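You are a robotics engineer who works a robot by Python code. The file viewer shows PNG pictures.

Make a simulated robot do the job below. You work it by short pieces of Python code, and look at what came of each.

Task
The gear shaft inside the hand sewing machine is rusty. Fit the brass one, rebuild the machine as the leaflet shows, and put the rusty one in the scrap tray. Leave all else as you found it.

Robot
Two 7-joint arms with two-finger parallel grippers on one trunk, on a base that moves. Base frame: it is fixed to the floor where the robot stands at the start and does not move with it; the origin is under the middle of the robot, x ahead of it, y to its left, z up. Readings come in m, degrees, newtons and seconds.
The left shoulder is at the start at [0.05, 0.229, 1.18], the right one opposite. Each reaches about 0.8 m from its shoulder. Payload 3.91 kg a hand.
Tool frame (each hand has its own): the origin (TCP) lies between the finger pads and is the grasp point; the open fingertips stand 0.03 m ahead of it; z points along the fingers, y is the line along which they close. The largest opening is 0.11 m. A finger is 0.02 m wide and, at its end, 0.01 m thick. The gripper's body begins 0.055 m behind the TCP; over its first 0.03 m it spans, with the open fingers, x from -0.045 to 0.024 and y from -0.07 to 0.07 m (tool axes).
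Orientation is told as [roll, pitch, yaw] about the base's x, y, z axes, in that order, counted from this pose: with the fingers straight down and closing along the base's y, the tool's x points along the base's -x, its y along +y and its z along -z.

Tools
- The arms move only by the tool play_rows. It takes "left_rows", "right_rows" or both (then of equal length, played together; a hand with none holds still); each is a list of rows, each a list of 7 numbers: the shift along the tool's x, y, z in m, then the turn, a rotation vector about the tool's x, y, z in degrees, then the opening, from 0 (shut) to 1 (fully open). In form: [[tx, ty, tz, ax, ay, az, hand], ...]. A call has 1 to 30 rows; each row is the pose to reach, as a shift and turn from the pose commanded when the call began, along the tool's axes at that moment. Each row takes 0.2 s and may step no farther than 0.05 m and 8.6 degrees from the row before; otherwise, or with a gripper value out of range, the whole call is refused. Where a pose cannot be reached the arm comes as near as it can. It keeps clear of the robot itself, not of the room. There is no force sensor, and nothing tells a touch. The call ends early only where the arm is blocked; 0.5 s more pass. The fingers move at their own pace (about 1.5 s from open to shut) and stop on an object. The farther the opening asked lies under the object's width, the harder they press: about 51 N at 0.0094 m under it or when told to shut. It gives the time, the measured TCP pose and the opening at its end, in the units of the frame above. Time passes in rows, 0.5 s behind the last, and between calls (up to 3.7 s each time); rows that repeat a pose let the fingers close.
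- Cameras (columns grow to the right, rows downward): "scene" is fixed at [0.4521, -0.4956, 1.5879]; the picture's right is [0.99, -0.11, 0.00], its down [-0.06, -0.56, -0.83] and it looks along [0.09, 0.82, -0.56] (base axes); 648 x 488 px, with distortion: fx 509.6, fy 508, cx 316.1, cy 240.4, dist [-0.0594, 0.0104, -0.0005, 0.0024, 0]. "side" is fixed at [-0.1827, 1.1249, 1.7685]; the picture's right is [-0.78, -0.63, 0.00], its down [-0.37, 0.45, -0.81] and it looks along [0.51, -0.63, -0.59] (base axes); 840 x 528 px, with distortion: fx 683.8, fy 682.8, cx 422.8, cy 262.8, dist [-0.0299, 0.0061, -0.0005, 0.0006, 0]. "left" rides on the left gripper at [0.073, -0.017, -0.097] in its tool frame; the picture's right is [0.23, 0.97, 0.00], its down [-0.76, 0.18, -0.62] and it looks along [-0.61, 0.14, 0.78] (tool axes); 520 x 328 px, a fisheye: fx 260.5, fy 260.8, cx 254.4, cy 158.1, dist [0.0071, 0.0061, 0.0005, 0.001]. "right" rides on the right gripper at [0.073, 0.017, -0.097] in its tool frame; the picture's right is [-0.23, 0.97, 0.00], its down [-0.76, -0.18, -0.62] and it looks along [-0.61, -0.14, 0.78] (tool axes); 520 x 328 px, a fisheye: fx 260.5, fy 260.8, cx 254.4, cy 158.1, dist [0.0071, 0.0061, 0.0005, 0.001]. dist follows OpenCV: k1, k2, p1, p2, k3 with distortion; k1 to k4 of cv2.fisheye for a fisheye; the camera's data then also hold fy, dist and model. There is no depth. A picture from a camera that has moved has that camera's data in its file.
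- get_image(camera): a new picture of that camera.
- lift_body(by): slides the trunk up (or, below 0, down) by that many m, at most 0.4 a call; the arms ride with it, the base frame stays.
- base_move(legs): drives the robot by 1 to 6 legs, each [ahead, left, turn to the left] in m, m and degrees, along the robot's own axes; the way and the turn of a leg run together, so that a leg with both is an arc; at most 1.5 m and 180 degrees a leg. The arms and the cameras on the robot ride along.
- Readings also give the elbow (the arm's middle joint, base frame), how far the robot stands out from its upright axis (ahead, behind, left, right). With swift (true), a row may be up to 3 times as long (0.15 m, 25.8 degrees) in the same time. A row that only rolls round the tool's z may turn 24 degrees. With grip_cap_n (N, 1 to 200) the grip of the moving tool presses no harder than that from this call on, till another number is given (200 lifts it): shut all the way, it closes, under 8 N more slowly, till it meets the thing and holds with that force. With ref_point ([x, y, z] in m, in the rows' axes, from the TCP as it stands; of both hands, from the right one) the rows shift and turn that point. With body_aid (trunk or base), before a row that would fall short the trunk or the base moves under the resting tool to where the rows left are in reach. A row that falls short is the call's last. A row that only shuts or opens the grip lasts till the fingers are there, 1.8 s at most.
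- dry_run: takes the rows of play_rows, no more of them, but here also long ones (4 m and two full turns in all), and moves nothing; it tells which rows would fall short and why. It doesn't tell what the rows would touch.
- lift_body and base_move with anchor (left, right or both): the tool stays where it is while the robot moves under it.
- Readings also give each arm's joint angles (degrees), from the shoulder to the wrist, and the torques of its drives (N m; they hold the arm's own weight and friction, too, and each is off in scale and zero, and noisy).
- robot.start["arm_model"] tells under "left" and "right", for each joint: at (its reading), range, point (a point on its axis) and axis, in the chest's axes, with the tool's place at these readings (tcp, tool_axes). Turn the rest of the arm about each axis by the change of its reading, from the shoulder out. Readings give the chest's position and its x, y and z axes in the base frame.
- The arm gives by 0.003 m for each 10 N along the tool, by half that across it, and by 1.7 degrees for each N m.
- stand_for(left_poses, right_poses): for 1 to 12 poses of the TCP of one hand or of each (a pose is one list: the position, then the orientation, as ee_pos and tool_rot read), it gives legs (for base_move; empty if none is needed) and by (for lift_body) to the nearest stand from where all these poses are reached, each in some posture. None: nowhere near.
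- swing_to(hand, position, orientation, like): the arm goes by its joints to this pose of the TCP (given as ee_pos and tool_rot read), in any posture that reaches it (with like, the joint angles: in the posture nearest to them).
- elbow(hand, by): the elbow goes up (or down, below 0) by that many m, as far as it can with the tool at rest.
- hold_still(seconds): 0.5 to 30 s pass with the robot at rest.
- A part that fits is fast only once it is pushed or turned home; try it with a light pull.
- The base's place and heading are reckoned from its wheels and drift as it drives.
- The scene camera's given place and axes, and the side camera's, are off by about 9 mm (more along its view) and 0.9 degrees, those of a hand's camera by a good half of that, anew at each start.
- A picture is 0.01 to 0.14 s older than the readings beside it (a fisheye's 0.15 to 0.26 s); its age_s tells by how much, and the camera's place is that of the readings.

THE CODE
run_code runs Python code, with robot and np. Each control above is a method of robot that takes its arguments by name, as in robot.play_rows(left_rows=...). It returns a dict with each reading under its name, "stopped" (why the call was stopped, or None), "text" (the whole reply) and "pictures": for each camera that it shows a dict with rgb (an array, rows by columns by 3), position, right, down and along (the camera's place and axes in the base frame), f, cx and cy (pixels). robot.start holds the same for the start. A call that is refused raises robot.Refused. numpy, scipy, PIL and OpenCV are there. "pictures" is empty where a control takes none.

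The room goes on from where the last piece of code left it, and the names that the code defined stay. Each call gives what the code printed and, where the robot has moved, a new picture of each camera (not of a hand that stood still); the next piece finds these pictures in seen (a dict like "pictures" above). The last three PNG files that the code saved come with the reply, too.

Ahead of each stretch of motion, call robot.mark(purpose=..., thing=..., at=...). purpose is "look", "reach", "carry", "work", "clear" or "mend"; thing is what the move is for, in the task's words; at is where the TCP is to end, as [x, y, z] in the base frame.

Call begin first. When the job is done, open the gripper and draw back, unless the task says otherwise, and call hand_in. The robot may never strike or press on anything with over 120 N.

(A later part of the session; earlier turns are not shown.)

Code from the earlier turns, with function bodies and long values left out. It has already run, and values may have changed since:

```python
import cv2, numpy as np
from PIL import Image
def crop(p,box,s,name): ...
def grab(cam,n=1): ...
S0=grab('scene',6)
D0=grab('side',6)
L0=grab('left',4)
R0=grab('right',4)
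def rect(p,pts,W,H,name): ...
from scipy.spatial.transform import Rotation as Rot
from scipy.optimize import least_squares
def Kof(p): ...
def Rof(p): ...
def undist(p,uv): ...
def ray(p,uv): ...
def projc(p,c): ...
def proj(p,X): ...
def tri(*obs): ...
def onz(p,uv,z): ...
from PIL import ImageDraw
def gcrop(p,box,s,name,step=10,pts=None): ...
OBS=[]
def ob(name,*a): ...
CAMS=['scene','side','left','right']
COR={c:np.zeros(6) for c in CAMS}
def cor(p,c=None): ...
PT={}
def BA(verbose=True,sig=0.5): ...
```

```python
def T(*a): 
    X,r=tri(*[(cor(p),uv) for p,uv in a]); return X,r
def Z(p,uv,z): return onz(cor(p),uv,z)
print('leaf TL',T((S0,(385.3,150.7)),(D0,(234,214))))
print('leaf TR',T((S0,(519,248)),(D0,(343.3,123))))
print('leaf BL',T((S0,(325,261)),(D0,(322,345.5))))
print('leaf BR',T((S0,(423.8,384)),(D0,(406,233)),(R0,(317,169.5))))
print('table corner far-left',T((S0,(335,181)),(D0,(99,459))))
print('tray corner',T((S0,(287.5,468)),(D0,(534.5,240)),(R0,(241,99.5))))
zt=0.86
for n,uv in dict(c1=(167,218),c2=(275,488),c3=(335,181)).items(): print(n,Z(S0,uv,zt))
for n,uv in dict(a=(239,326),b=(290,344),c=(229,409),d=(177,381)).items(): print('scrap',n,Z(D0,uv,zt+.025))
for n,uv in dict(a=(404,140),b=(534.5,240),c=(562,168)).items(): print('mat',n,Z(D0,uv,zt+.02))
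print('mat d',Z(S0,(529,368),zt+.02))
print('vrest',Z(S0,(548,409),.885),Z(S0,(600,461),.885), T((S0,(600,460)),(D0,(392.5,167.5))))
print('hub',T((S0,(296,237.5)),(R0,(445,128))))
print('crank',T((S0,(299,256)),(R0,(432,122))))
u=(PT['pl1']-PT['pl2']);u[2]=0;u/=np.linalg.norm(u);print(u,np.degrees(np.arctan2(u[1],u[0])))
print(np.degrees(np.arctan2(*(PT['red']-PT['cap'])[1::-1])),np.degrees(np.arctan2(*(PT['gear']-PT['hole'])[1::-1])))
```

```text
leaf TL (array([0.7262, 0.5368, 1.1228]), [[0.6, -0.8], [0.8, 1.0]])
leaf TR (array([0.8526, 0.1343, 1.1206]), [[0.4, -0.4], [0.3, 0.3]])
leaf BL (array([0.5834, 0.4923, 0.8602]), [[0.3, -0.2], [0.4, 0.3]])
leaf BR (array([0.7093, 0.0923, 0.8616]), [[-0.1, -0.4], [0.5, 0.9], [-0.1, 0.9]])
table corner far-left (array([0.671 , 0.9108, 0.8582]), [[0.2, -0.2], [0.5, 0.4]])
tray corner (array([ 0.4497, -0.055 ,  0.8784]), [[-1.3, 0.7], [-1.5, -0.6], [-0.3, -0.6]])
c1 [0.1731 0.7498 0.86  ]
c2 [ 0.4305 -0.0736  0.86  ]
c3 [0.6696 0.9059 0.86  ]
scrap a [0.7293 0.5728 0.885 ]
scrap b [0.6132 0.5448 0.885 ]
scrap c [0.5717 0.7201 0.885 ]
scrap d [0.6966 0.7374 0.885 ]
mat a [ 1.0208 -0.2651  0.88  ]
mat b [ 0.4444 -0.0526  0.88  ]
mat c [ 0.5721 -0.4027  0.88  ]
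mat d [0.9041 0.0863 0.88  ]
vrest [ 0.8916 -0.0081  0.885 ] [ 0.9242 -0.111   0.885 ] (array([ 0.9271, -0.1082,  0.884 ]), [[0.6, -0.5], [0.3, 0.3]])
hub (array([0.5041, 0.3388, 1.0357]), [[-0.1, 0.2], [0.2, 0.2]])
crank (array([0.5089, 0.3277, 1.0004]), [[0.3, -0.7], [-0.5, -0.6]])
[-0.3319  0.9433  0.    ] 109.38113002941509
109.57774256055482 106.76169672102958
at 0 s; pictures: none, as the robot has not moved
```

```python
TH=np.radians(17.4); E1=np.array([np.cos(TH),np.sin(TH),0]); E2=np.array([-np.sin(TH),np.cos(TH),0]); EZ=np.array([0,0,1.])
def B(a,b,z): return a*E1+b*E2+z*EZ
def ab(X): return np.array([X@E1,X@E2,X[2]])
R00=np.diag([-1.,1,-1])
def rpy2R(r): return Rot.from_euler('xyz',r,degrees=True).as_matrix()@R00
def R2rpy(R): return Rot.from_matrix(R@R00.T).as_euler('xyz',degrees=True)
for k in PT: print(k,ab(PT[k]))
def sf(l=None,r=None):
    kw={}
    if l: kw['left_poses']=[list(map(float,x)) for x in l]
    if r: kw['right_poses']=[list(map(float,x)) for x in r]
    try: print(robot.stand_for(**kw)['text'])
    except Exception as e: print('ERR',e)
nutp=[*PT['nut'][:2],1.10,0,0,19]
gearp=[*PT['gear'][:2],0.95,0,0,19]
pil=[*PT['cap'][:2],1.16,0,0,19]
sf(l=[nutp]); sf(r=[gearp]); sf(r=[gearp,pil]); sf(l=[nutp],r=[gearp,pil]); sf(r=[[*B(.848,-.33,.91),0,0,17]]); sf(l=[[*B(.80,.42,.91),0,0,17]]); sf(l=[gearp,nutp])
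crop(S0,(0,330,260,488),4,'a.png'); crop(D0,(500,280,840,528),3,'b.png')
```

```text
bnut [0.5231 0.2409 0.9296]
cap [0.5839 0.2524 1.1128]
gear [ 0.7239 -0.2414  0.9321]
hole [ 0.7232 -0.3123  0.9105]
nut [0.592  0.3281 1.0725]
peg1 [ 0.6138 -0.2431  0.8786]
peg2 [ 0.6137 -0.3022  0.8786]
pknob [0.5334 0.4162 0.9206]
pl1 [0.5146 0.4595 0.9081]
pl2 [0.5176 0.3725 0.9081]
red [0.5786 0.3918 1.0832]
legs: [[0.075, 0.0, 0.0]]
by: 0.0
legs: [[0.075, 0.0, 0.0], [0.0, 0.0, 60.0]]
by: 0.0
legs: [[0.075, 0.0, 0.0], [0.0, 0.0, 90.0]]
by: 0.0
legs: None
by: None
legs: [[0.15, -0.225, 0.0], [0.0, 0.0, 90.0]]
by: -0.1
legs: [[0.0, 0.225, 0.0], [0.0, 0.0, -30.0]]
by: -0.1
legs: [[0.075, 0.0, 0.0], [0.0, 0.0, -60.0]]
by: 0.0
at 0 s; pictures: scene, side, a.png, b.png
```

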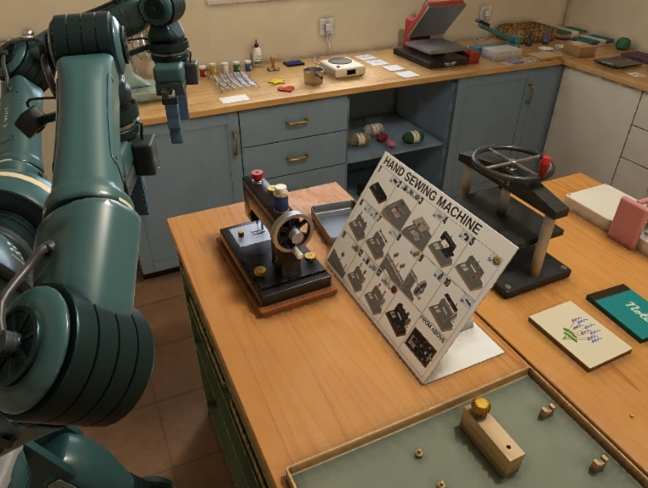

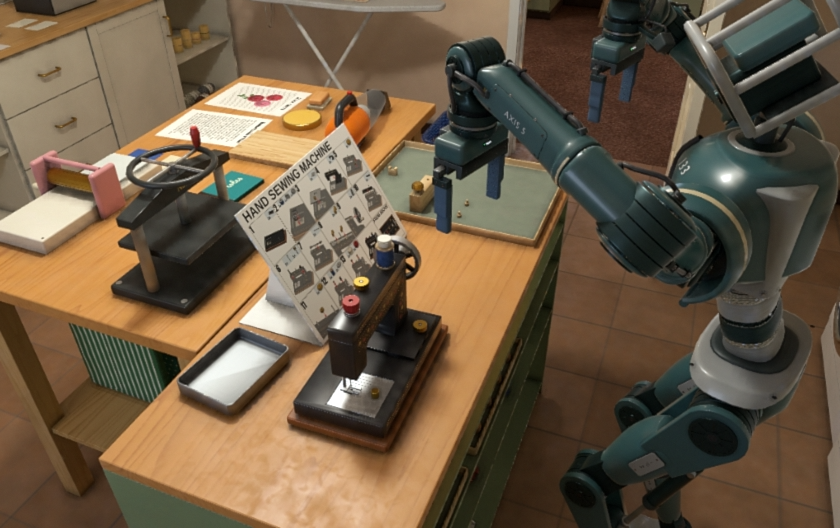

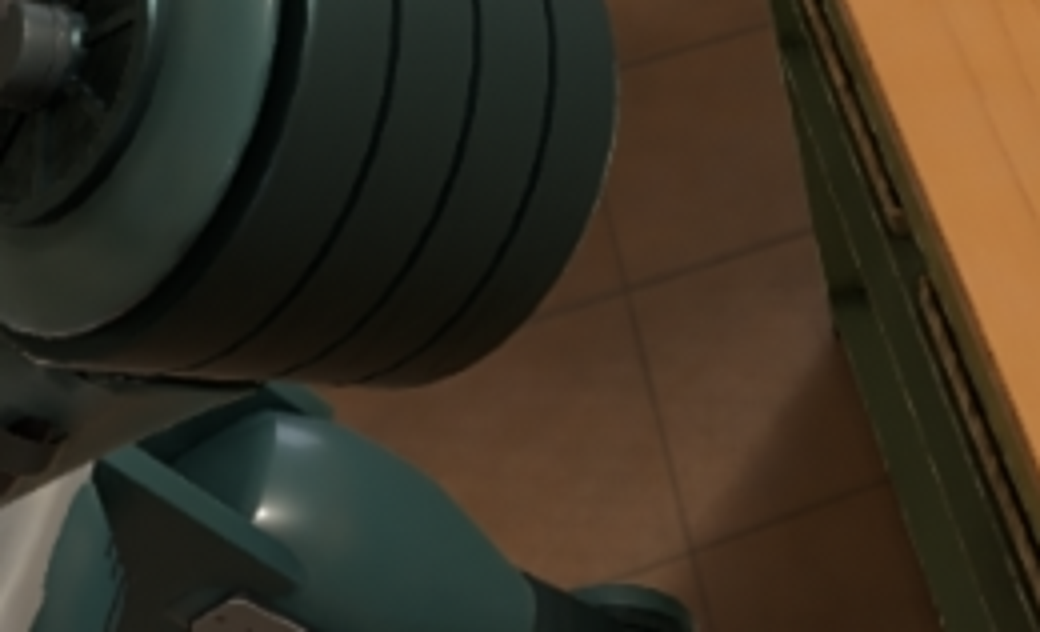

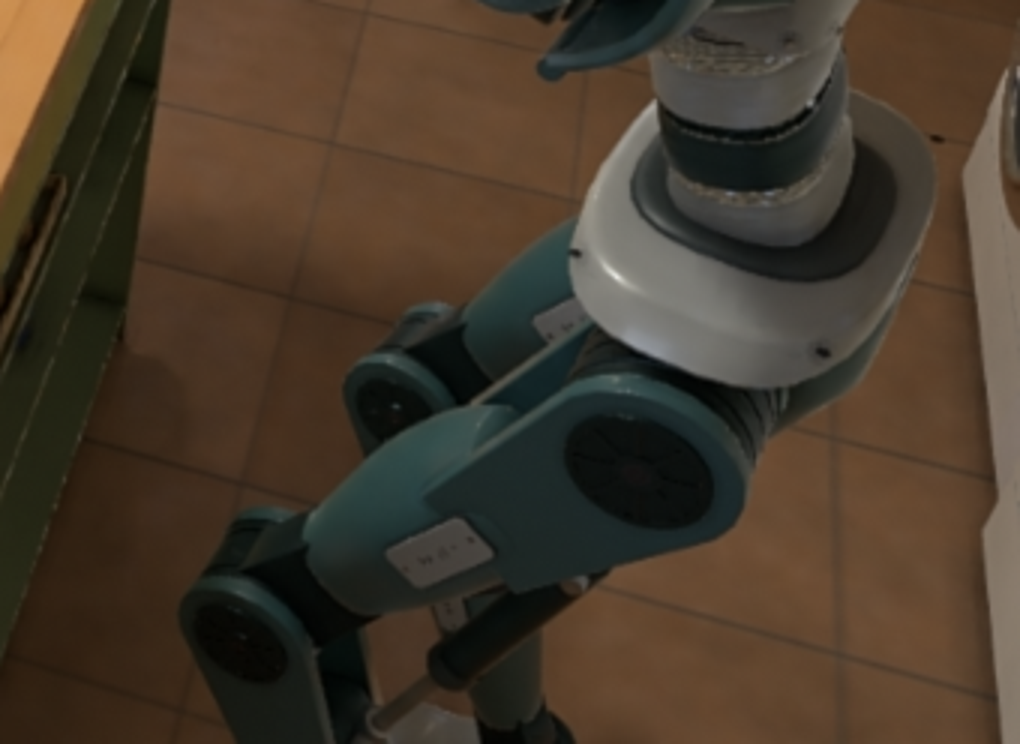

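```python
import re
def sfa(l=None,r=None):
    kw={}
    if l: kw['left_poses']=[list(map(float,x)) for x in l]
    if r: kw['right_poses']=[list(map(float,x)) for x in r]
    o=robot.stand_for(**kw)
    L=o.get('legs')
    if L is None: return None
    if len(L)==0: return (0,0,0,o['by'])
    return np.round(ab(np.array([L[0][0],L[0][1],0]))[:2],3),sum(x[2] for x in L),o['by']
for a in (.62,.66,.70,.74,.78):
    print(a,sfa(l=[[*B(a,.229,1.05),0,0,17]],r=[[*B(a,-.229,1.05),0,0,17]]))
print('knee',T((S0,(160,480)),(D0,(580,455))), T((S0,(160,480)),(D0,(636,383))))
for z in (.4,.5,.55): print(z,Z(D0,(560,483),z),Z(D0,(615,410),z))
AM=robot.start['arm_model']
def fk(h,q):
    m=AM[h]; R=np.eye(3); t=np.zeros(3); pts=[]; axs=[]
    for i in range(7):
        p=R@np.array(m['point'][i])+t; a=R@np.array(m['axis'][i]); a/=np.linalg.norm(a)
        pts.append(p); axs.append(a)
        Ri=Rot.from_rotvec(a*np.radians(q[i]-m['at'][i])).as_matrix()
        R=Ri@R; t=Ri@(t-p)+p
    return R@np.array(m['tcp'])+t, R@np.array(m['tool_axes']).T, np.array(pts), np.array(axs)
def ik(h,pos,R,q0,it=200):
    q=np.array(q0,float); rg=np.array(AM[h]['range']); lo=rg[:,0]+3; hi=rg[:,1]-3
    for k in range(it):
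        p,Rc,pts,axs=fk(h,q)
        e=np.r_[pos-p,0.3*Rot.from_matrix(R@Rc.T).as_rotvec()]
        if np.linalg.norm(e)<2e-4: return q,0
        J=np.r_[np.cross(axs,p-pts).T,0.3*axs.T]
        w=np.ones(7)
        for rep in range(3):
            Jw=J*w; dq=np.degrees(w*(Jw.T@np.linalg.solve(Jw@Jw.T+1e-4*np.eye(6),e)))
            bad=((q<=lo)&(dq<0))|((q>=hi)&(dq>0))
            if not bad.any(): break
            w[bad]=0
        m=np.abs(dq).max()
        if m>12: dq*=12/m
        q=np.clip(q+dq,lo,hi)
    return q,np.linalg.norm(e)
print(fk('left',AM['left']['at'])[:2])
```

```text
0.62 (array([ 0.072, -0.022]), 15.0, 0.0)
0.66 (array([ 0.072, -0.022]), 15.0, 0.0)
0.7 None
0.74 None
0.78 None
knee (array([0.1656, 0.1583, 0.5376]), [[-2.0, 0.8], [-2.1, -0.5]]) (array([0.1631, 0.0503, 0.6912]), [[-26.5, 9.2], [-23.4, -4.8]])
0.4 [0.1972 0.1499 0.4   ] [ 0.1998 -0.1399  0.4   ]
0.5 [0.1692 0.2215 0.5   ] [ 0.1715 -0.047   0.5   ]
0.55 [0.1552 0.2573 0.55  ] [ 0.1574 -0.0005  0.55  ]
(array([0.2991, 0.4243, 0.0907]), array([[-1.    , -0.0018,  0.0015],
       [-0.0018,  1.    ,  0.0002],
       [-0.0015,  0.0002, -1.    ]]))
at 0 s; pictures: scene, side
```

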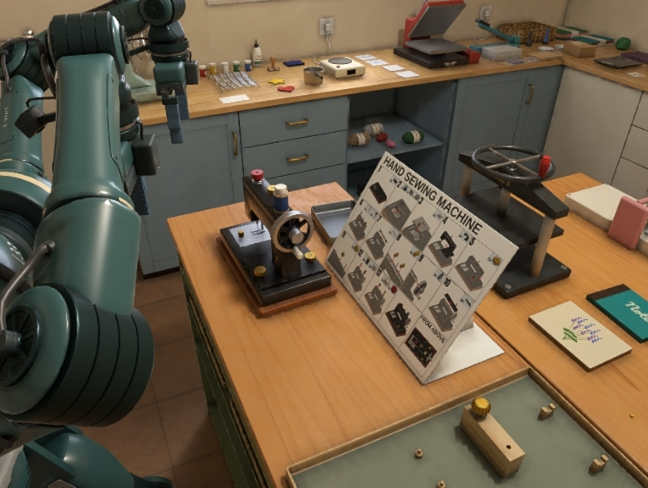

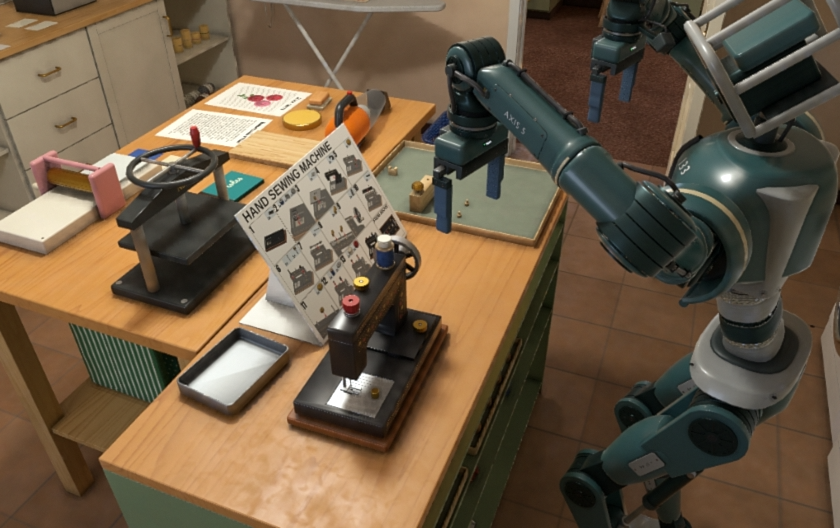

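```python
res=[]
for phi in range(0,41,5):
  for b0 in np.arange(-.02,.22,.01):
    f=np.radians(phi); Rm=np.array([[np.cos(f),-np.sin(f)],[np.sin(f),np.cos(f)]])
    kn=max((Rm@np.array([.21,s*.17]))[0] for s in(1,-1))
    a0=0.389-0.06-kn
    zs=1.21
    sl=np.r_[np.array([a0,b0])+Rm@[.05,.229],zs]; sr=np.r_[np.array([a0,b0])+Rm@[.05,-.229],zs]
    dl=max(np.linalg.norm(np.array(w)-sl) for w in [(.592,.328,1.31),(.585,.27,1.32)])
    dr=[np.linalg.norm(np.array(w)-sr) for w in [(.584,.245,1.33),(.724,-.241,1.14),(.724,-.312,1.14)]]
    res.append((max(dl,*dr),phi,a0,b0,dl,*dr))
res.sort()
for r in res[:12]: print(np.array(r))
```

```text
[ 0.56   20.      0.0735  0.06    0.56    0.5563  0.5397  0.5576]
[ 0.5608 20.      0.0735  0.07    0.5594  0.5495  0.5417  0.5608]
[ 0.5633 20.      0.0735  0.05    0.5607  0.5633  0.5379  0.5546]
[ 0.5642 20.      0.0735  0.08    0.5591  0.5428  0.5439  0.5642]
[ 0.5662 15.      0.0822  0.07    0.5309  0.5628  0.5486  0.5662]
[ 0.5677 20.      0.0735  0.09    0.5589  0.5361  0.5462  0.5677]
[ 0.5693 15.      0.0822  0.08    0.5305  0.556   0.5505  0.5693]
[ 0.5697 15.      0.0822  0.06    0.5314  0.5697  0.5468  0.5632]
[ 0.5703 20.      0.0735  0.04    0.5616  0.5703  0.5363  0.5517]
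[ 0.5714 20.      0.0735  0.1     0.5589  0.5296  0.5488  0.5714]
[ 0.5726 15.      0.0822  0.09    0.5303  0.5494  0.5526  0.5726]
[ 0.5742 10.      0.0927  0.08    0.5001  0.5675  0.5567  0.5742]
at 0 s; pictures: none, as the robot has not moved
```

```python
robot.mark(purpose="reach",thing="hand sewing machine",at=[0.287,0.267,1.295])
o=robot.base_move(legs=[[0.078,0.083,32.4]])
print(o['text'])
```

```text
time: 2.0
left_ee_pos: [0.0858, 0.619, 1.2717]
left_tool_rot: [0.0, -0.2, 31.5]
left_gripper_width: 0.1104
left_joint angles: [14.9, 123.9, 11.4, 100.0, 129.3, -108.1, 15.5]
left_joint torques: [3.17, 8.71, 4.27, -2.45, -0.03, -0.04, -0.08]
left_elbow: [-0.1818, 0.5265, 1.3557]
right_ee_pos: [0.2886, 0.2652, 1.2958]
right_tool_rot: [0.1, 0.1, 31.4]
right_gripper_width: 0.1098
right_joint angles: [121.3, 7.4, -64.4, 90.4, -55.1, 115.2, -81.7]
right_joint torques: [9.44, 2.45, 4.61, -2.42, -0.09, -0.1, 0.0]
right_elbow: [0.4482, 0.053, 1.347]
trunk travel left (down, up): [-0.4, 0.103]
robot x, y, heading: [0.0519, 0.1011, 31.4]
stands out: [0.374, 0.295, 0.553, 0.314]
chest position: [0.0521, 0.1019, 1.1794]
chest axes: [[0.8529, 0.5221, 0.0003], [-0.5221, 0.8529, 0.0005], [0.0, -0.0006, 1.0]]
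at 2 s; pictures: scene, right, left, side
```

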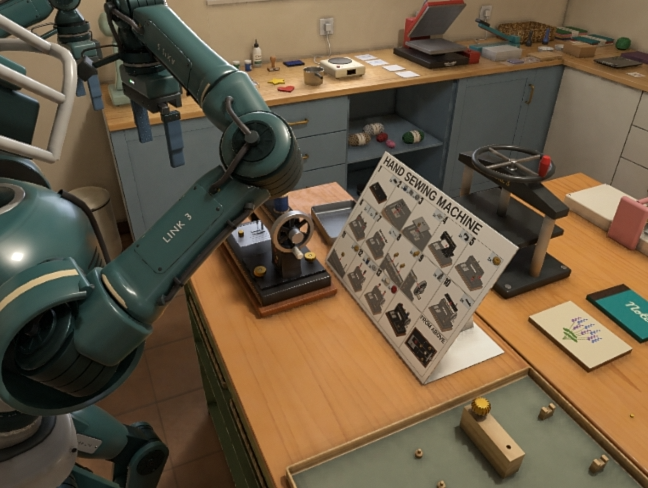

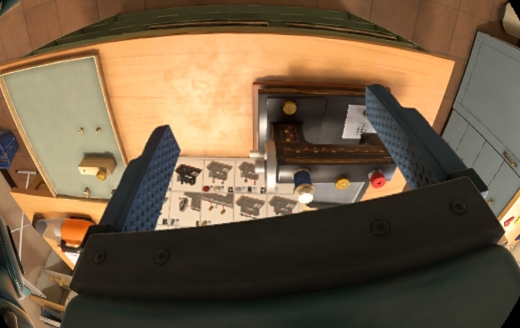

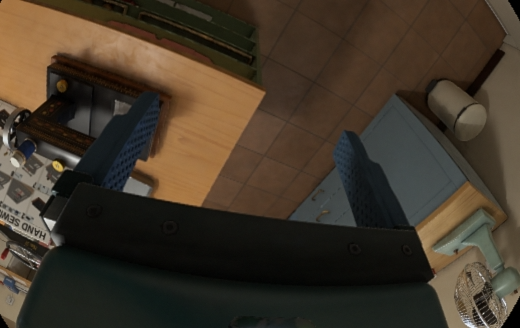

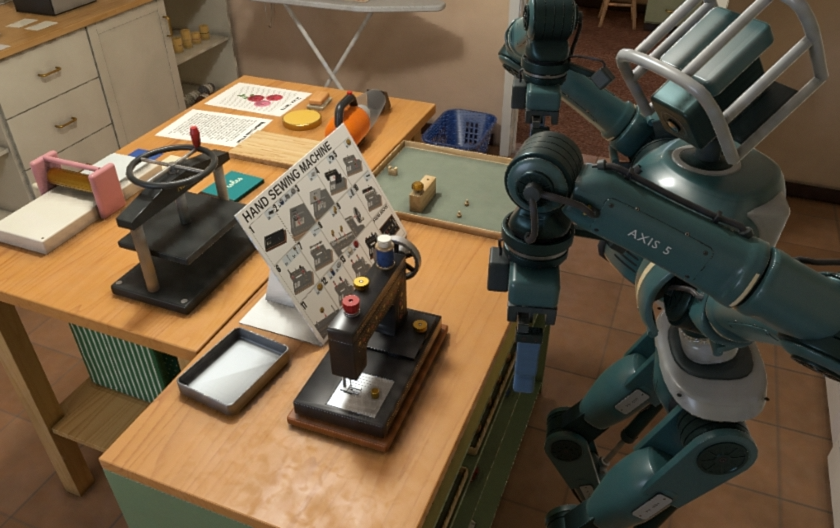

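```python
def hand_pic(h,o,n=3):
    p=grab(h,n); p['cam']=h; p['tcp']=np.array(o[h+'_ee_pos']); p['Rt']=rpy2R(o[h+'_tool_rot']); return p
LAST=o
L1=hand_pic('left',o); R1=hand_pic('right',o)
for p in (L1,R1):
    print(p['Rt'].T@(p['position']-p['tcp'])); print(p['Rt'].T@Rof(p))
def tool2w(p,X): return p['tcp']+(p['Rt']@np.array(X,float).reshape(-1,3).T).T
tips=[(sx*.01,sy*.0552,.03) for sx in(1,-1) for sy in (1,-1)]
def side2(ims,name):
    W=sum(i.width for i in ims); H=max(i.height for i in ims); o=Image.new('RGB',(W,H)); x=0
    for i in ims: o.paste(i,(x,0)); x+=i.width
    o.save(name)
def bright(p,g=0.6):
    q=dict(p); q['rgb']=(255*(p['rgb']/255.)**g).astype(np.uint8); return q
pl=proj(L0,tool2w({'tcp':np.array(robot.start['left_ee_pos']),'Rt':rpy2R(robot.start['left_tool_rot'])},tips)); pr=proj(R1,tool2w(R1,tips)); print(pl,pr)
side2([gcrop(bright(L0),(100,80,180,180),9,None,pts=pl),gcrop(bright(L1),(320,115,400,215),9,None,pts=pl)],'a.png')
side2([gcrop(bright(R1),(120,110,200,210),9,None,pts=pr),gcrop(bright(R0),(350,70,430,170),9,None,pts=pr)],'b.png')
gcrop(R1,(230,70,410,220),7,'c.png')
```

```text
[ 0.0734 -0.017  -0.096 ]
[[ 0.2307 -0.7614 -0.6059]
 [ 0.973   0.1805  0.1436]
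 [ 0.0001 -0.6227  0.7825]]
[ 0.0737  0.0153 -0.0968]
[[-0.2268 -0.7592 -0.61  ]
 [ 0.9739 -0.1779 -0.1408]
 [-0.0016 -0.6261  0.7798]]
[[348.0358 126.6523]
 [158.2758  87.6637]
 [335.1178 152.7384]
 [157.1267 118.7772]] [[351.7504  88.1554]
 [162.7709 126.9709]
 [352.7427 118.945 ]
 [175.5839 152.905 ]]
at 2 s; pictures: a.png, b.png, c.png
```

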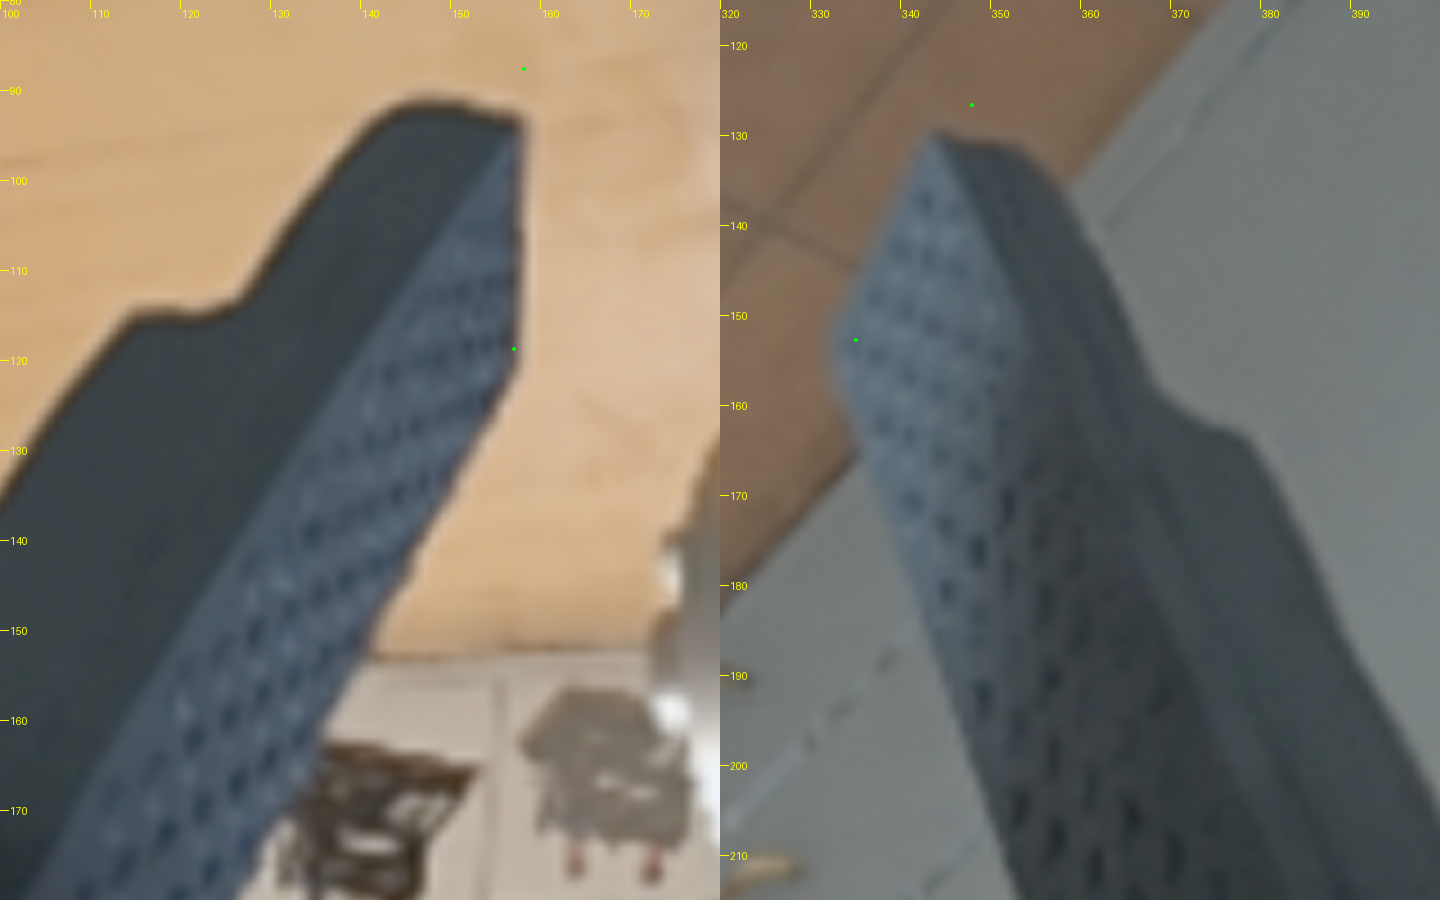

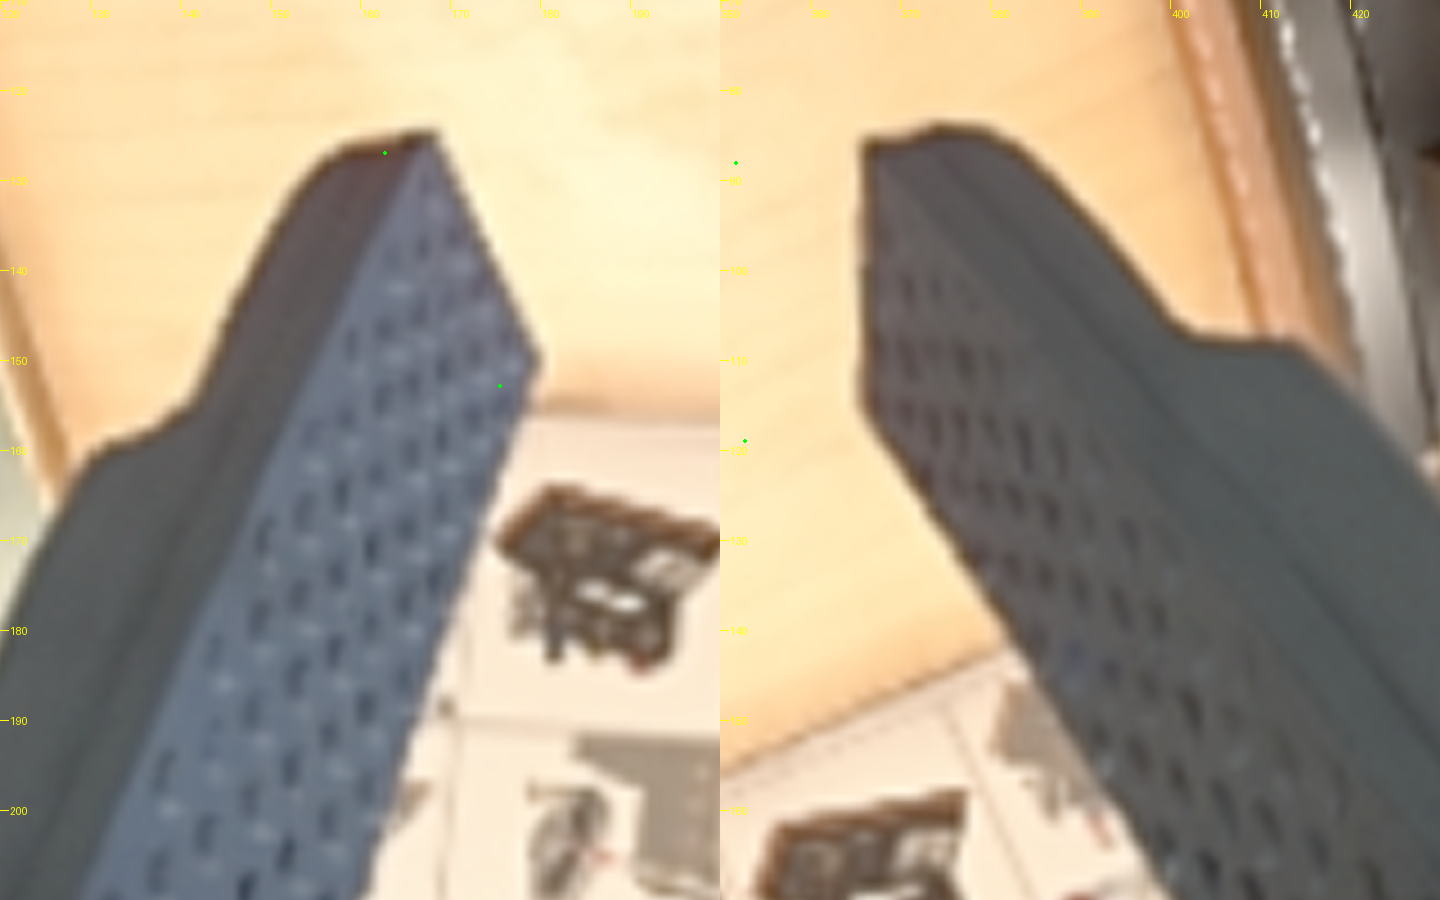

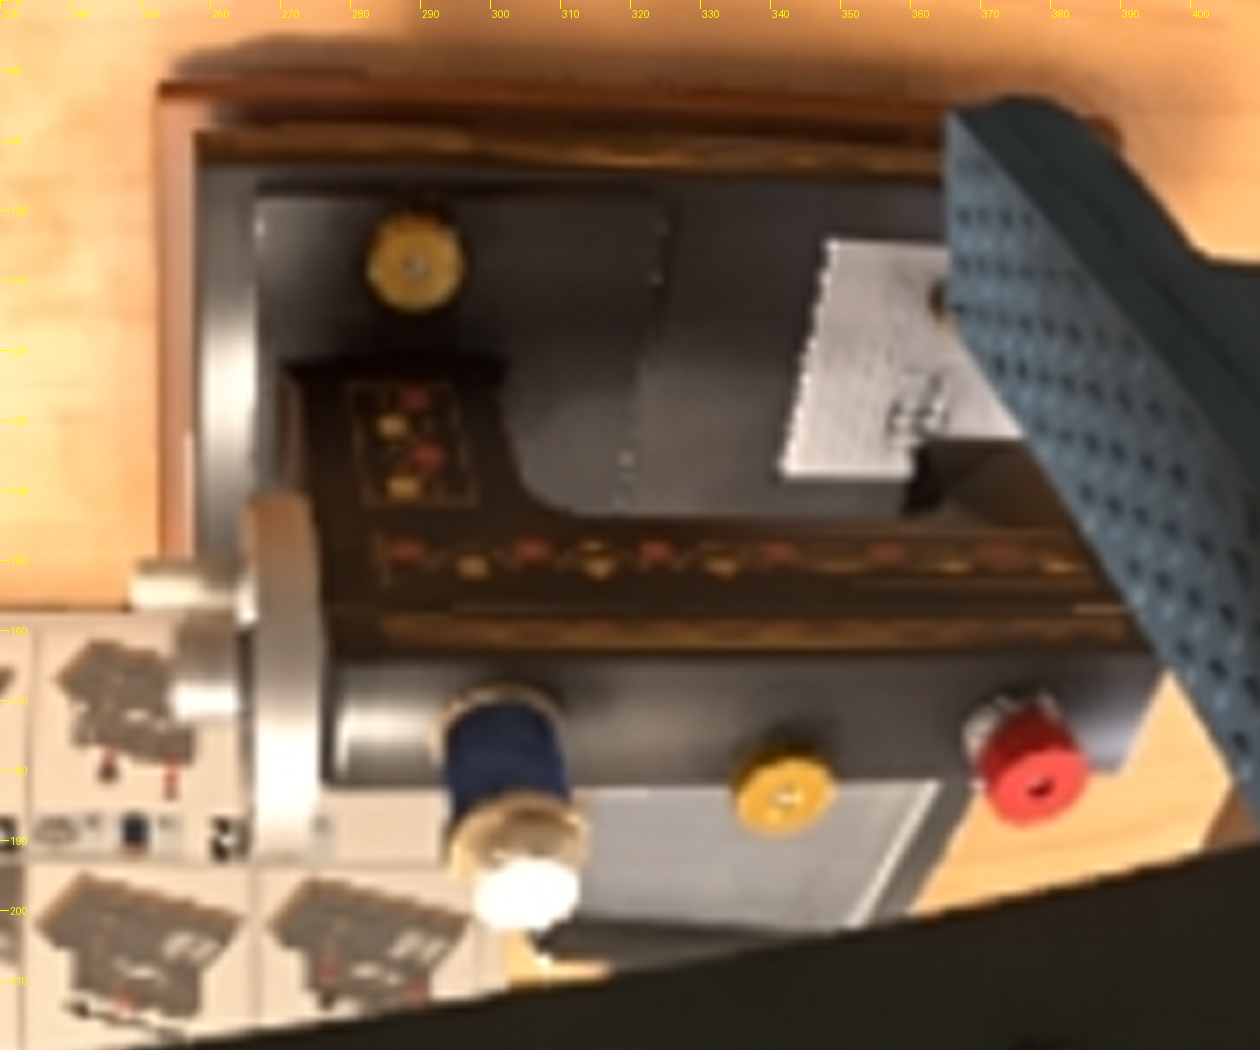

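```python
def orth(M): u,s,vt=np.linalg.svd(M); return u@vt
MN={'left':(np.array([.073,-.017,-.097]),orth(np.array([[0.229,0.9734,0],[-0.7603,0.1788,-0.6245],[-0.6079,0.143,0.781]]).T)),
    'right':(np.array([.073,.017,-.097]),orth(np.array([[-0.229,0.9734,0],[-0.7603,-0.1788,-0.6245],[-0.6079,-0.143,0.781]]).T))}
for p,h in ((L0,'left'),(R0,'right')):
    p['tcp']=np.array(robot.start[h+'_ee_pos']); p['Rt']=rpy2R(robot.start[h+'_tool_rot']); p['old']=True
FING={'left':[((.01,-.055,.03),(158.0,93.0)),((-.01,-.055,.03),(157.4,121)),((.01,.055,.03),(343.8,129.3)),((-.01,.055,.03),(332.0,155))],
      'right':[((.01,-.055,.03),(168.3,124.3)),((-.01,-.055,.03),(180.0,150.2)),((.01,.055,.03),(365.5,85.2)),((-.01,.055,.03),(365.3,115))]}
COR={c:np.zeros(6) for c in CAMS}; COR['old']=np.zeros(3)
def rv(v): return Rot.from_rotvec(v).as_matrix()
def mount(h,c=None):
    c=COR[h] if c is None else c
    return MN[h][0]+c[:3], rv(c[3:])@MN[h][1]
def cor(p,c=None,d=None,old=None):
    cam=p['cam']; c=COR[cam] if c is None else c; q=dict(p)
    if cam in('scene','side'):
        R=Rof(p); q['position']=p['position']+R@c[:3]; R2=R@rv(c[3:])
    else:
        d=p.get('d',np.zeros(6)) if d is None else d
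        t=p['tcp']+d[:3]; Rt=rv(d[3:])@p['Rt']
        if p.get('old'):
            old=COR['old'] if old is None else old
            Ro=rv([0,0,old[2]]); t=Ro@t+[old[0],old[1],0]; Rt=Ro@Rt
        mp,mR=mount(cam,c); q['position']=t+Rt@mp; R2=Rt@mR
    q['right'],q['down'],q['along']=R2.T; return q
def toolcam(h,c=None):
    q=dict(L0 if h=='left' else R0); mp,mR=mount(h,c); q['position']=mp; q['right'],q['down'],q['along']=mR.T; return q
from scipy.sparse import lil_matrix
def BA(verbose=True,sig=0.4,show=None):
    names=sorted(set(n for n,_,_ in OBS)); names=[n for n in names if sum(1 for m,_,_ in OBS if m==n)>1]
    pics=[]
    for n,p,uv in OBS:
        if n in names and not any(p is q for q in pics): pics.append(p)
    hp=[p for p in pics if p['cam'] in MN]
    X0=[tri(*[(cor(p),uv) for m,p,uv in OBS if m==n])[0] for n in names]
    n1=27; n2=n1+6*len(hp)
    x0=np.r_[np.concatenate([COR[c] for c in CAMS]),COR['old'],np.concatenate([p.get('d',np.zeros(6)) for p in hp]),np.ravel(X0)]
    G=[]
    for p in pics:
        oo=[(names.index(n),uv) for n,q,uv in OBS if q is p and n in names]
        j=[k for k,q in enumerate(hp) if q is p]
        G.append((p,j[0] if j else None,np.array([a for a,b in oo]),np.array([b for a,b in oo])))
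    def f(x):
        r=[]; X=x[n2:].reshape(-1,3)
        for p,j,ii,uv in G:
            k=CAMS.index(p['cam']); q=cor(p,x[6*k:6*k+6],None if j is None else x[n1+6*j:n1+6*j+6],x[24:27])
            r.append(((proj(q,X[ii])-uv)/sig).ravel())
        for k,c in enumerate(CAMS):
            s=1.5 if k<2 else .6
            r.append(x[6*k:6*k+3]/(0.006*s)); r.append(x[6*k+3:6*k+6]/(np.radians(.6)*s))
            if k>=2: r.append(((proj(toolcam(c,x[6*k:6*k+6]),[a for a,b in FING[c]])-[b for a,b in FING[c]])/0.7).ravel())
        r.append(x[24:27]/[.01,.01,.02])
        r.append((x[n1:n2].reshape(-1,6)/np.r_[[.0005]*3,[np.radians(.1)]*3]).ravel())
        return np.concatenate(r)
    s=least_squares(f,x0,loss='soft_l1',f_scale=2,x_scale=0.01)
    for k,c in enumerate(CAMS): COR[c]=s.x[6*k:6*k+6]
    COR['old']=s.x[24:27]
    for j,p in enumerate(hp): p['d']=s.x[n1+6*j:n1+6*j+6]
    for i,n in enumerate(names):
        PT[n]=s.x[n2+3*i:n2+3*i+3]
        if verbose and (show is None or n in show): print(n,PT[n],[np.round(proj(cor(p),PT[n])[0]-uv,1).tolist() for m,p,uv in OBS if m==n])
    for c in CAMS: print(c,np.round(COR[c][:3]*1000,2),np.round(np.degrees(COR[c][3:]),2))
    for c in MN: print(c,'fing',np.round(proj(toolcam(c),[a for a,b in FING[c]])-[b for a,b in FING[c]],1).tolist())
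    print('old',COR['old'],'d',[np.round(np.r_[p['d'][:3]*1000,np.degrees(p['d'][3:])],2).tolist() for p in hp[-4:]])
def px(box,s): return lambda a,b:(box[0]+a/s,box[1]+b/s)
u=px((230,70),7)
ob('bnut',(R1,u(417,265))); ob('red',(R1,u(1041,785))); ob('nut',(R1,u(788,797))); ob('cap',(R1,u(527,893))); ob('pl2',(R1,u(827,240)))
BA()
side2([gcrop(R1,(60,110,130,200),8,None,pts=proj(cor(R1),[PT[k] for k in PT])),gcrop(bright(L1),(0,60,100,190),6,None,pts=proj(cor(L1),[PT[k] for k in PT]))],'a.png')
o2=robot.get_image(camera='left'); print(o2['text'], o2['pictures']['left']['position'],L1['position'])
```

```text
bnut [0.4305 0.3802 0.9265] [[0.0, 0.0], [0.2, 0.1], [0.1, -0.0], [0.0, -0.1], [-0.1, 0.3]]
cap [0.4853 0.4095 1.1102] [[0.0, -0.0], [-0.2, 0.0], [-0.2, -0.2], [0.1, 0.0], [-0.0, 0.1]]
gear [ 0.7663 -0.0207  0.9296] [[-0.2, 0.3], [-0.2, -0.4], [0.4, -0.0]]
hole [ 0.7868 -0.0888  0.9079] [[0.2, -0.2], [0.3, 0.1], [0.0, -0.2]]
nut [0.4706 0.4845 1.0698] [[0.0, -0.2], [0.0, 0.0], [0.1, -0.1], [-0.1, 0.4], [0.0, -0.2]]
peg1 [ 0.6613 -0.0552  0.876 ] [[0.0, -0.0], [-0.1, -0.0], [-0.1, -0.1]]
peg2 [ 0.6789 -0.1117  0.876 ] [[-0.1, -0.0], [-0.1, 0.2], [-0.2, 0.3]]
pknob [0.3884 0.5512 0.9173] [[0.1, 0.4], [-0.0, -0.2], [0.2, -0.0], [0.2, -0.1]]
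pl1 [0.3575 0.5871 0.9046] [[-0.1, -0.0], [-0.1, -0.1], [-0.0, 0.1], [-0.1, -0.3]]
pl2 [0.3864 0.5045 0.9045] [[0.1, -0.0], [0.1, 0.1], [-0.1, 0.0], [-0.2, 0.2], [0.4, 0.0]]
red [0.4386 0.5417 1.0807] [[-0.1, -0.1], [0.1, 0.2], [0.1, 0.3], [-0.2, -0.2]]
scene [-2.02 -0.6  -8.7 ] [-0.07  0.49  0.87]
side [1.24 6.28 8.13] [ 0.08 -0.09  0.2 ]
left [ 2.87  0.6  -0.91] [-0.3   0.08  0.24]
right [-2.88 -8.26  4.83] [-0.03 -0.1  -0.35]
left fing [[0.2, -0.8], [-0.1, 1.5], [0.3, -0.1], [-0.4, -0.2]]
right fing [[-0.4, -1.0], [0.9, 0.6], [-0.3, -0.8], [-0.1, 1.4]]
old [ 0.0021 -0.0017 -0.0035] d [[-0.02, 0.01, -0.0, 0.03, 0.01, -0.03], [0.03, -0.01, 0.09, -0.0, -0.0, 0.02], [0.0, 0.03, -0.07, 0.0, 0.0, 0.02]]
taken [0.0318 0.566  1.3674] [0.0318 0.566  1.3674]
at 2 s; pictures: a.png
```

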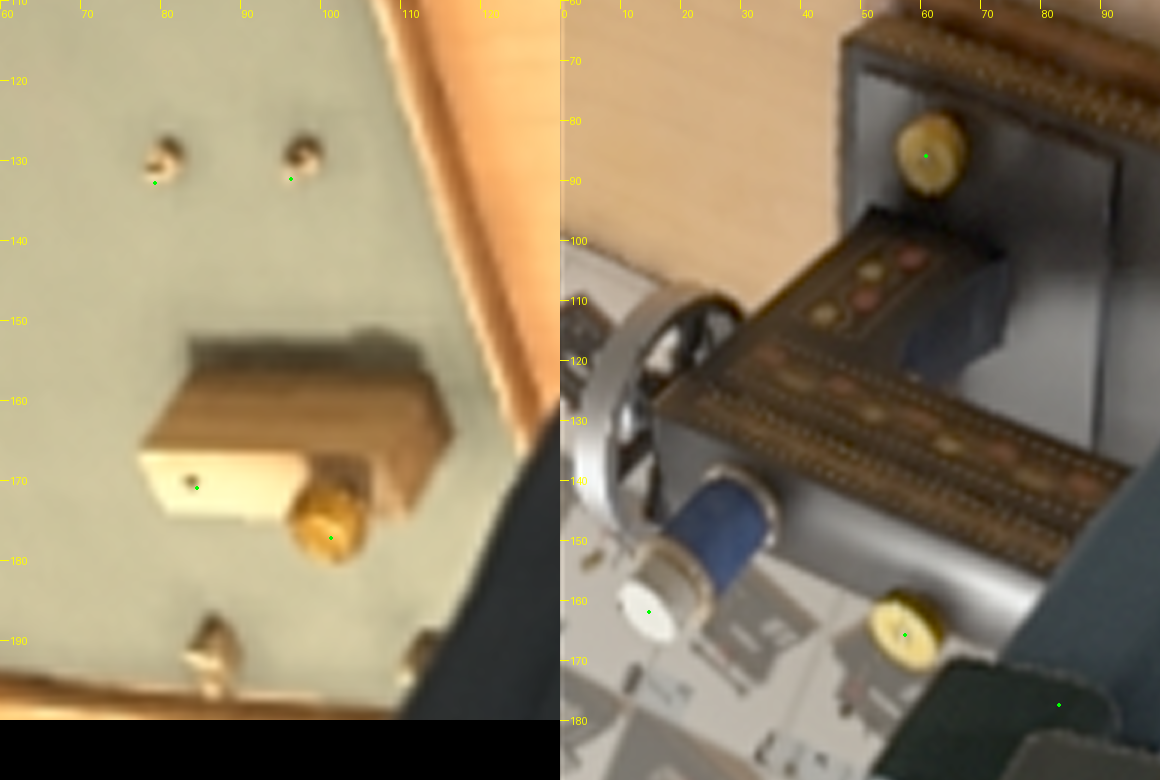

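```python
u=px((60,110),8); ob('peg2',(R1,u(157,175))); ob('peg1',(R1,u(297,170))); ob('hole',(R1,u(191,482))); ob('gear',(R1,u(325,535)))
u=px((0,60),6); ob('bnut',(L1,u(926-560,156))); ob('cap',(L1,u(647-560,613))); ob('nut',(L1,u(906-560,635)))
BA(verbose=False)
from scipy.ndimage import gaussian_filter1d
CMD={h:np.r_[LAST[h+'_ee_pos'],LAST[h+'_tool_rot']].astype(float) for h in MN}
GR={'left':1.0,'right':1.0}
def wp(pos=None,rpy=None,g=None,v=None): return dict(pos=pos,rpy=rpy,g=g,v=v)
def plan(h,wps,v=0.04,w=7.5,blend=0.6,start=None,n=None):
    cur=np.r_[CMD[h],GR[h]] if start is None else np.array(start,float); K=[cur]; Tt=[0]
    for q in wps:
        nx=K[-1].copy()
        if q['pos'] is not None: nx[:3]=q['pos']
        if q['rpy'] is not None: nx[3:6]=q['rpy']
        if q['g'] is not None: nx[6]=q['g']
        d=nx-K[-1]; vv=q['v'] or v
        t=max(np.linalg.norm(d[:3])/vv,np.linalg.norm(d[3:6])/w,abs(d[6])/0.14,1e-3)
        K.append(nx); Tt.append(Tt[-1]+t)
    K=np.array(K); Tt=np.array(Tt); pad=2*blend
    ts=np.arange(-pad-2,Tt[-1]+pad+2,0.02)
    D=np.array([np.interp(ts,Tt,K[:,i]) for i in range(7)]).T
    if blend>0: D=gaussian_filter1d(D,blend/0.02,axis=0,mode='nearest',truncate=2.0)
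    N=int(np.ceil(Tt[-1]+pad*1.2)) if n is None else n
    N=max(N,1)
    tq=np.linspace(-pad*.6,Tt[-1]+pad*.6,N+1)[1:]
    P=np.array([np.interp(tq,ts,D[:,i]) for i in range(7)]).T; P[-1]=K[-1]
    return P
def torows(c,P):
    R0_=rpy2R(c[3:6]); rows=[]
    for p in P:
        rows.append([*map(float,R0_.T@(p[:3]-c[:3])),*map(float,Rot.from_matrix(R0_.T@rpy2R(p[3:6])).as_rotvec(degrees=True)),float(np.clip(p[6],0,1))])
    return rows
def wrap(a): return (a+180)%360-180
def report(o,hs):
    for h in hs:
        e=np.array(o[h+'_ee_pos'])-CMD[h][:3]; er=Rot.from_matrix(rpy2R(o[h+'_tool_rot'])@rpy2R(CMD[h][3:]).T).as_rotvec(degrees=True)
        print(h,'t',o['time'],'cmd',np.round(CMD[h],4),'err mm',np.round(e*1000,1),'deg',np.round(er,2),'w',o[h+'_gripper_width'],'\n   q',o[h+'_joint angles'],'tq',o[h+'_joint torques'],'chest z',o['chest position'][2])
    if o['stopped']: print('STOPPED',o['stopped'])
LOG=[]
def play(left=None,right=None,quiet=False,**kw):
    global LAST
    Ps={h:np.array(P) for h,P in (('left',left),('right',right)) if P is not None}
    N=max(len(P) for P in Ps.values())
    for h in Ps: Ps[h]=np.r_[Ps[h],np.repeat(Ps[h][-1:],N-len(Ps[h]),0)]
    nc=int(np.ceil(N/30)); m=int(np.ceil(N/nc))
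    for i in range(0,N,m):
        a={h+'_rows':torows(CMD[h],Ps[h][i:i+m]) for h in Ps}
        o=robot.play_rows(**a,**kw); LAST=o
        for h in Ps: CMD[h]=Ps[h][min(i+m,N)-1][:6].copy(); GR[h]=Ps[h][min(i+m,N)-1][6]
        LOG.append(({h:CMD[h].copy() for h in MN},{k:v for k,v in o.items() if k!='pictures'}))
        if o['stopped']: print(o['text']); break
    if not quiet: report(o,Ps)
    return o
def dry(h,P):
    idx=np.unique(np.linspace(0,len(P)-1,min(len(P),30)).round().astype(int))
    print(robot.dry_run(**{h+'_rows':torows(CMD[h],P[idx])})['text'])
def simik(h,P,every=5):
    C=np.array(LAST['chest position']); A=orth(np.array(LAST['chest axes']).T); q=np.array(LAST[h+'_joint angles'])
    for i,p in enumerate(P):
        q,e=ik(h,A.T@(p[:3]-C),A.T@rpy2R(p[3:6]),q)
        if i%every==0 or i==len(P)-1 or e>0: print(i,np.round(p[:6],3),np.round(q),round(e,4),'elbow',np.round(ab(A@fk(h,q)[2][3]+C),3))
    return q
N=PT['nut']; print(N)
PL=plan('left',[wp([N[0]-.01,N[1],1.19],[0,0,-130],.5)])
simik('left',PL); dry('left',PL)
PR=plan('right',[wp(B(.56,-.04,1.10),[0,-30,30])])
simik('right',PR); dry('right',PR)
```

```text
scene [ -5.74   0.07 -10.88] [-0.07  0.68  0.96]
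side [0.58 5.84 5.66] [ 0.03 -0.04  0.42]
left [ 2.8   0.45 -0.91] [-0.36  0.11  0.23]
right [-2.96 -8.25  4.79] [-0.01 -0.06 -0.37]
left fing [[0.2, -0.7], [-0.2, 1.5], [0.3, -0.1], [-0.4, -0.2]]
right fing [[-0.4, -1.1], [0.8, 0.5], [-0.3, -0.8], [-0.1, 1.5]]
old [ 0.0003 -0.0001 -0.0071] d [[-0.04, 0.01, -0.01, 0.03, 0.01, -0.02], [0.04, -0.01, 0.07, 0.0, -0.0, 0.01], [0.02, 0.05, -0.03, -0.0, 0.0, 0.04], [0.0, -0.02, -0.02, 0.01, 0.01, -0.01]]
[0.4706 0.4847 1.0693]
0 [ 0.092  0.617  1.27   0.    -0.196 28.624] [  13.  124.   13.  100.  130. -107.   14.] 0 elbow [-0.01   0.557  1.357]
5 [ 0.178  0.586  1.252  0.    -0.151 -8.048] [ -6. 129.  29. 100. 132. -99. -13.] 0 elbow [0.054 0.553 1.38 ]
10 [  0.265   0.555   1.233   0.     -0.105 -45.504] [-24. 138.  42.  95. 134. -93. -44.] 0 elbow [0.131 0.535 1.393]
15 [  0.351   0.524   1.214   0.     -0.058 -82.961] [-49. 144.  69.  83. 122. -99. -70.] 0 elbow [0.228 0.527 1.347]
16 [  0.369   0.518   1.21    0.     -0.049 -90.452] [ -63.  144.   90.   82.  110. -108.  -73.] 0.005 elbow [0.26  0.534 1.299]
17 [  0.386   0.511   1.206   0.     -0.04  -97.943] [ -63.  144.   88.   83.  110. -105.  -80.] 0.0189 elbow [0.26  0.534 1.298]
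18 [   0.404    0.505    1.202    0.      -0.03  -105.435] [ -63.  144.   87.   83.  110. -102.  -87.] 0.0329 elbow [0.26  0.534 1.298]
19 [   0.421    0.499    1.199    0.      -0.021 -112.926] [-63. 144.  86.  84. 111. -99. -94.] 0.0471 elbow [0.26  0.534 1.298]
20 [   0.438    0.493    1.195    0.      -0.012 -120.417] [ -63.  144.   85.   85.  111.  -97. -102.] 0.0613 elbow [0.26  0.534 1.297]
21 [   0.454    0.487    1.191    0.      -0.004 -127.123] [ -63.  144.   84.   85.  111.  -94. -108.] 0.0742 elbow [0.26  0.534 1.297]
22 [   0.461    0.485    1.19     0.       0.    -130.   ] [ -63.  144.   84.   86.  111.  -93. -111.] 0.0797 elbow [0.26  0.534 1.297]
left hand would fall short: row 18, 19, 20, 21, 22, 23 (row 18: joint 2 at its end (1 is at the shoulder); short by 0.009 m and 3.0 degrees; another posture of the arm reaches the last pose; with body_aid the robot looks for a place from which the rows are in reach)
0 [ 0.298  0.26   1.288  0.096 -1.056 31.346] [123.  11. -68.  93. -54. 112. -84.] 0 elbow [ 0.44  -0.104  1.355]
5 [  0.431   0.19    1.188   0.045 -16.543  30.626] [111.  38. -73. 119. -77. 105. -96.] 0 elbow [ 0.457 -0.242  1.275]
10 [  0.546   0.129   1.1     0.    -30.     30.   ] [  97.   63.  -80.  128. -105.   89. -114.] 0 elbow [ 0.403 -0.348  1.203]
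every row is in reach
at 2 s; pictures: scene, side
```

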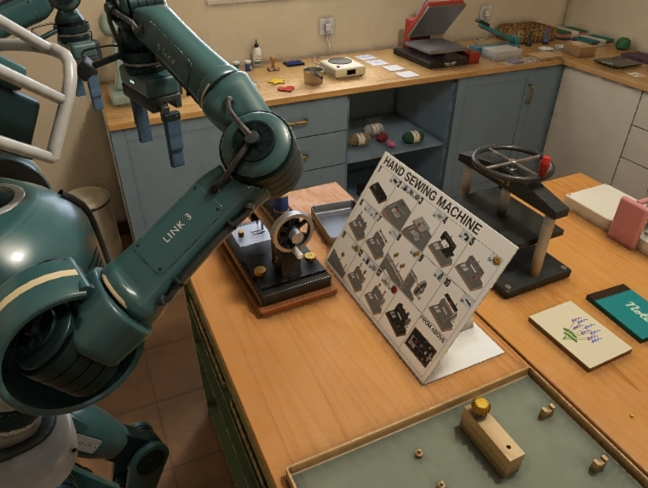

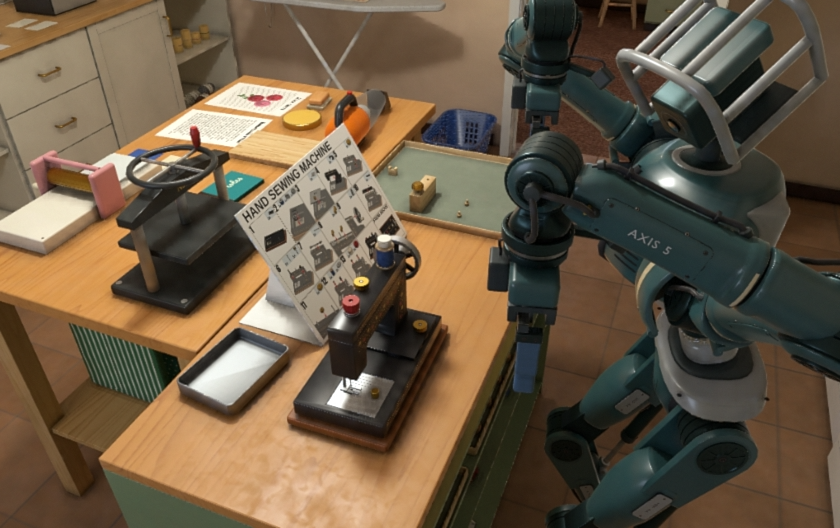

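```python
def chest():
    return np.array(LAST['chest position']), orth(np.array(LAST['chest axes']).T)
def sols(h,pose,n=120,seed=0):
    C,A=chest(); rg=np.array(AM[h]['range']); rs=np.random.RandomState(seed); out=[]
    for i in range(n):
        q,e=ik(h,A.T@(np.array(pose[:3])-C),A.T@rpy2R(pose[3:6]),rs.uniform(rg[:,0],rg[:,1]),it=80)
        if e==0: out.append(np.r_[q,ab(A@fk(h,q)[2][3]+C),np.min(np.minimum(q-rg[:,0],rg[:,1]-q))])
    out=np.array(out); return out[np.argsort(out[:,9])]
S=sols('left',[N[0]-.03,N[1],1.20,0,0,-40])
for s in S: print(np.round(s[:7]),np.round(s[7:10],3),round(s[10]))
```

```text
[108.  20. -79.  65. -81. 112. 157.] [0.325 0.47  1.275] 3
[108.  20. -79.  65. -81. 112. 157.] [0.325 0.47  1.275] 3
[ 108.   20.  -79.   65.   99. -112.  -23.] [0.325 0.47  1.275] 3
[ 108.   20.  -79.   65.   99. -112.  -23.] [0.325 0.47  1.275] 3
[108.  20. -79.  65. -81. 112. 157.] [0.325 0.47  1.275] 3
[108.  20. -79.  65. -81. 112. 157.] [0.325 0.47  1.275] 3
[ 108.   20.  -79.   65.   99. -112.  -23.] [0.325 0.47  1.275] 3
[ 108.   20.  -79.   65.   99. -112.  -23.] [0.325 0.47  1.275] 3
[ 108.   20.  -79.   65.   99. -112.  -23.] [0.325 0.47  1.275] 3
[ 108.   20.  -79.   65.   99. -112.  -23.] [0.325 0.47  1.275] 3
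[ 108.   20.  -79.   65.   99. -112.  -23.] [0.325 0.47  1.275] 3
[ 108.   20.  -80.   65.   99. -112.  -23.] [0.325 0.47  1.275] 3
[ 108.   20.  -80.   65.   99. -112.  -23.] [0.325 0.47  1.276] 3
[108.  20. -80.  65. -80. 112. 157.] [0.325 0.47  1.277] 3
[114.  21. -91.  65. -73. 106. 155.] [0.315 0.47  1.3  ] 9
[114.  21. -91.  65. -72. 106. 155.] [0.314 0.47  1.3  ] 9
[ 114.   21.  -91.   65.  108. -106.  -25.] [0.314 0.47  1.302] 9
[114.  21. -92.  65. -72. 106. 155.] [0.314 0.469 1.302] 9
[ 116.   21.  -94.   65.  110. -104.  -25.] [0.311 0.468 1.309] 11
[ 118.   20.  -98.   65.  113. -103.  -26.] [0.308 0.467 1.315] 12
[ 121.   20. -104.   65.  118. -100.  -27.] [0.302 0.462 1.33 ] 15
[ 128.   17. -117.   65.  128.  -94.  -31.] [0.291 0.449 1.357] 21
[ 129.   17. -119.   65.  -51.   93.  148.] [0.289 0.446 1.361] 22
[ 132.   15. -127.   65.  136.  -90.  -35.] [0.283 0.433 1.376] 20
[ 138.    9. -140.   65.  -32.   85.  139.] [0.274 0.405 1.398] 7
at 2 s; pictures: none, as the robot has not moved
```

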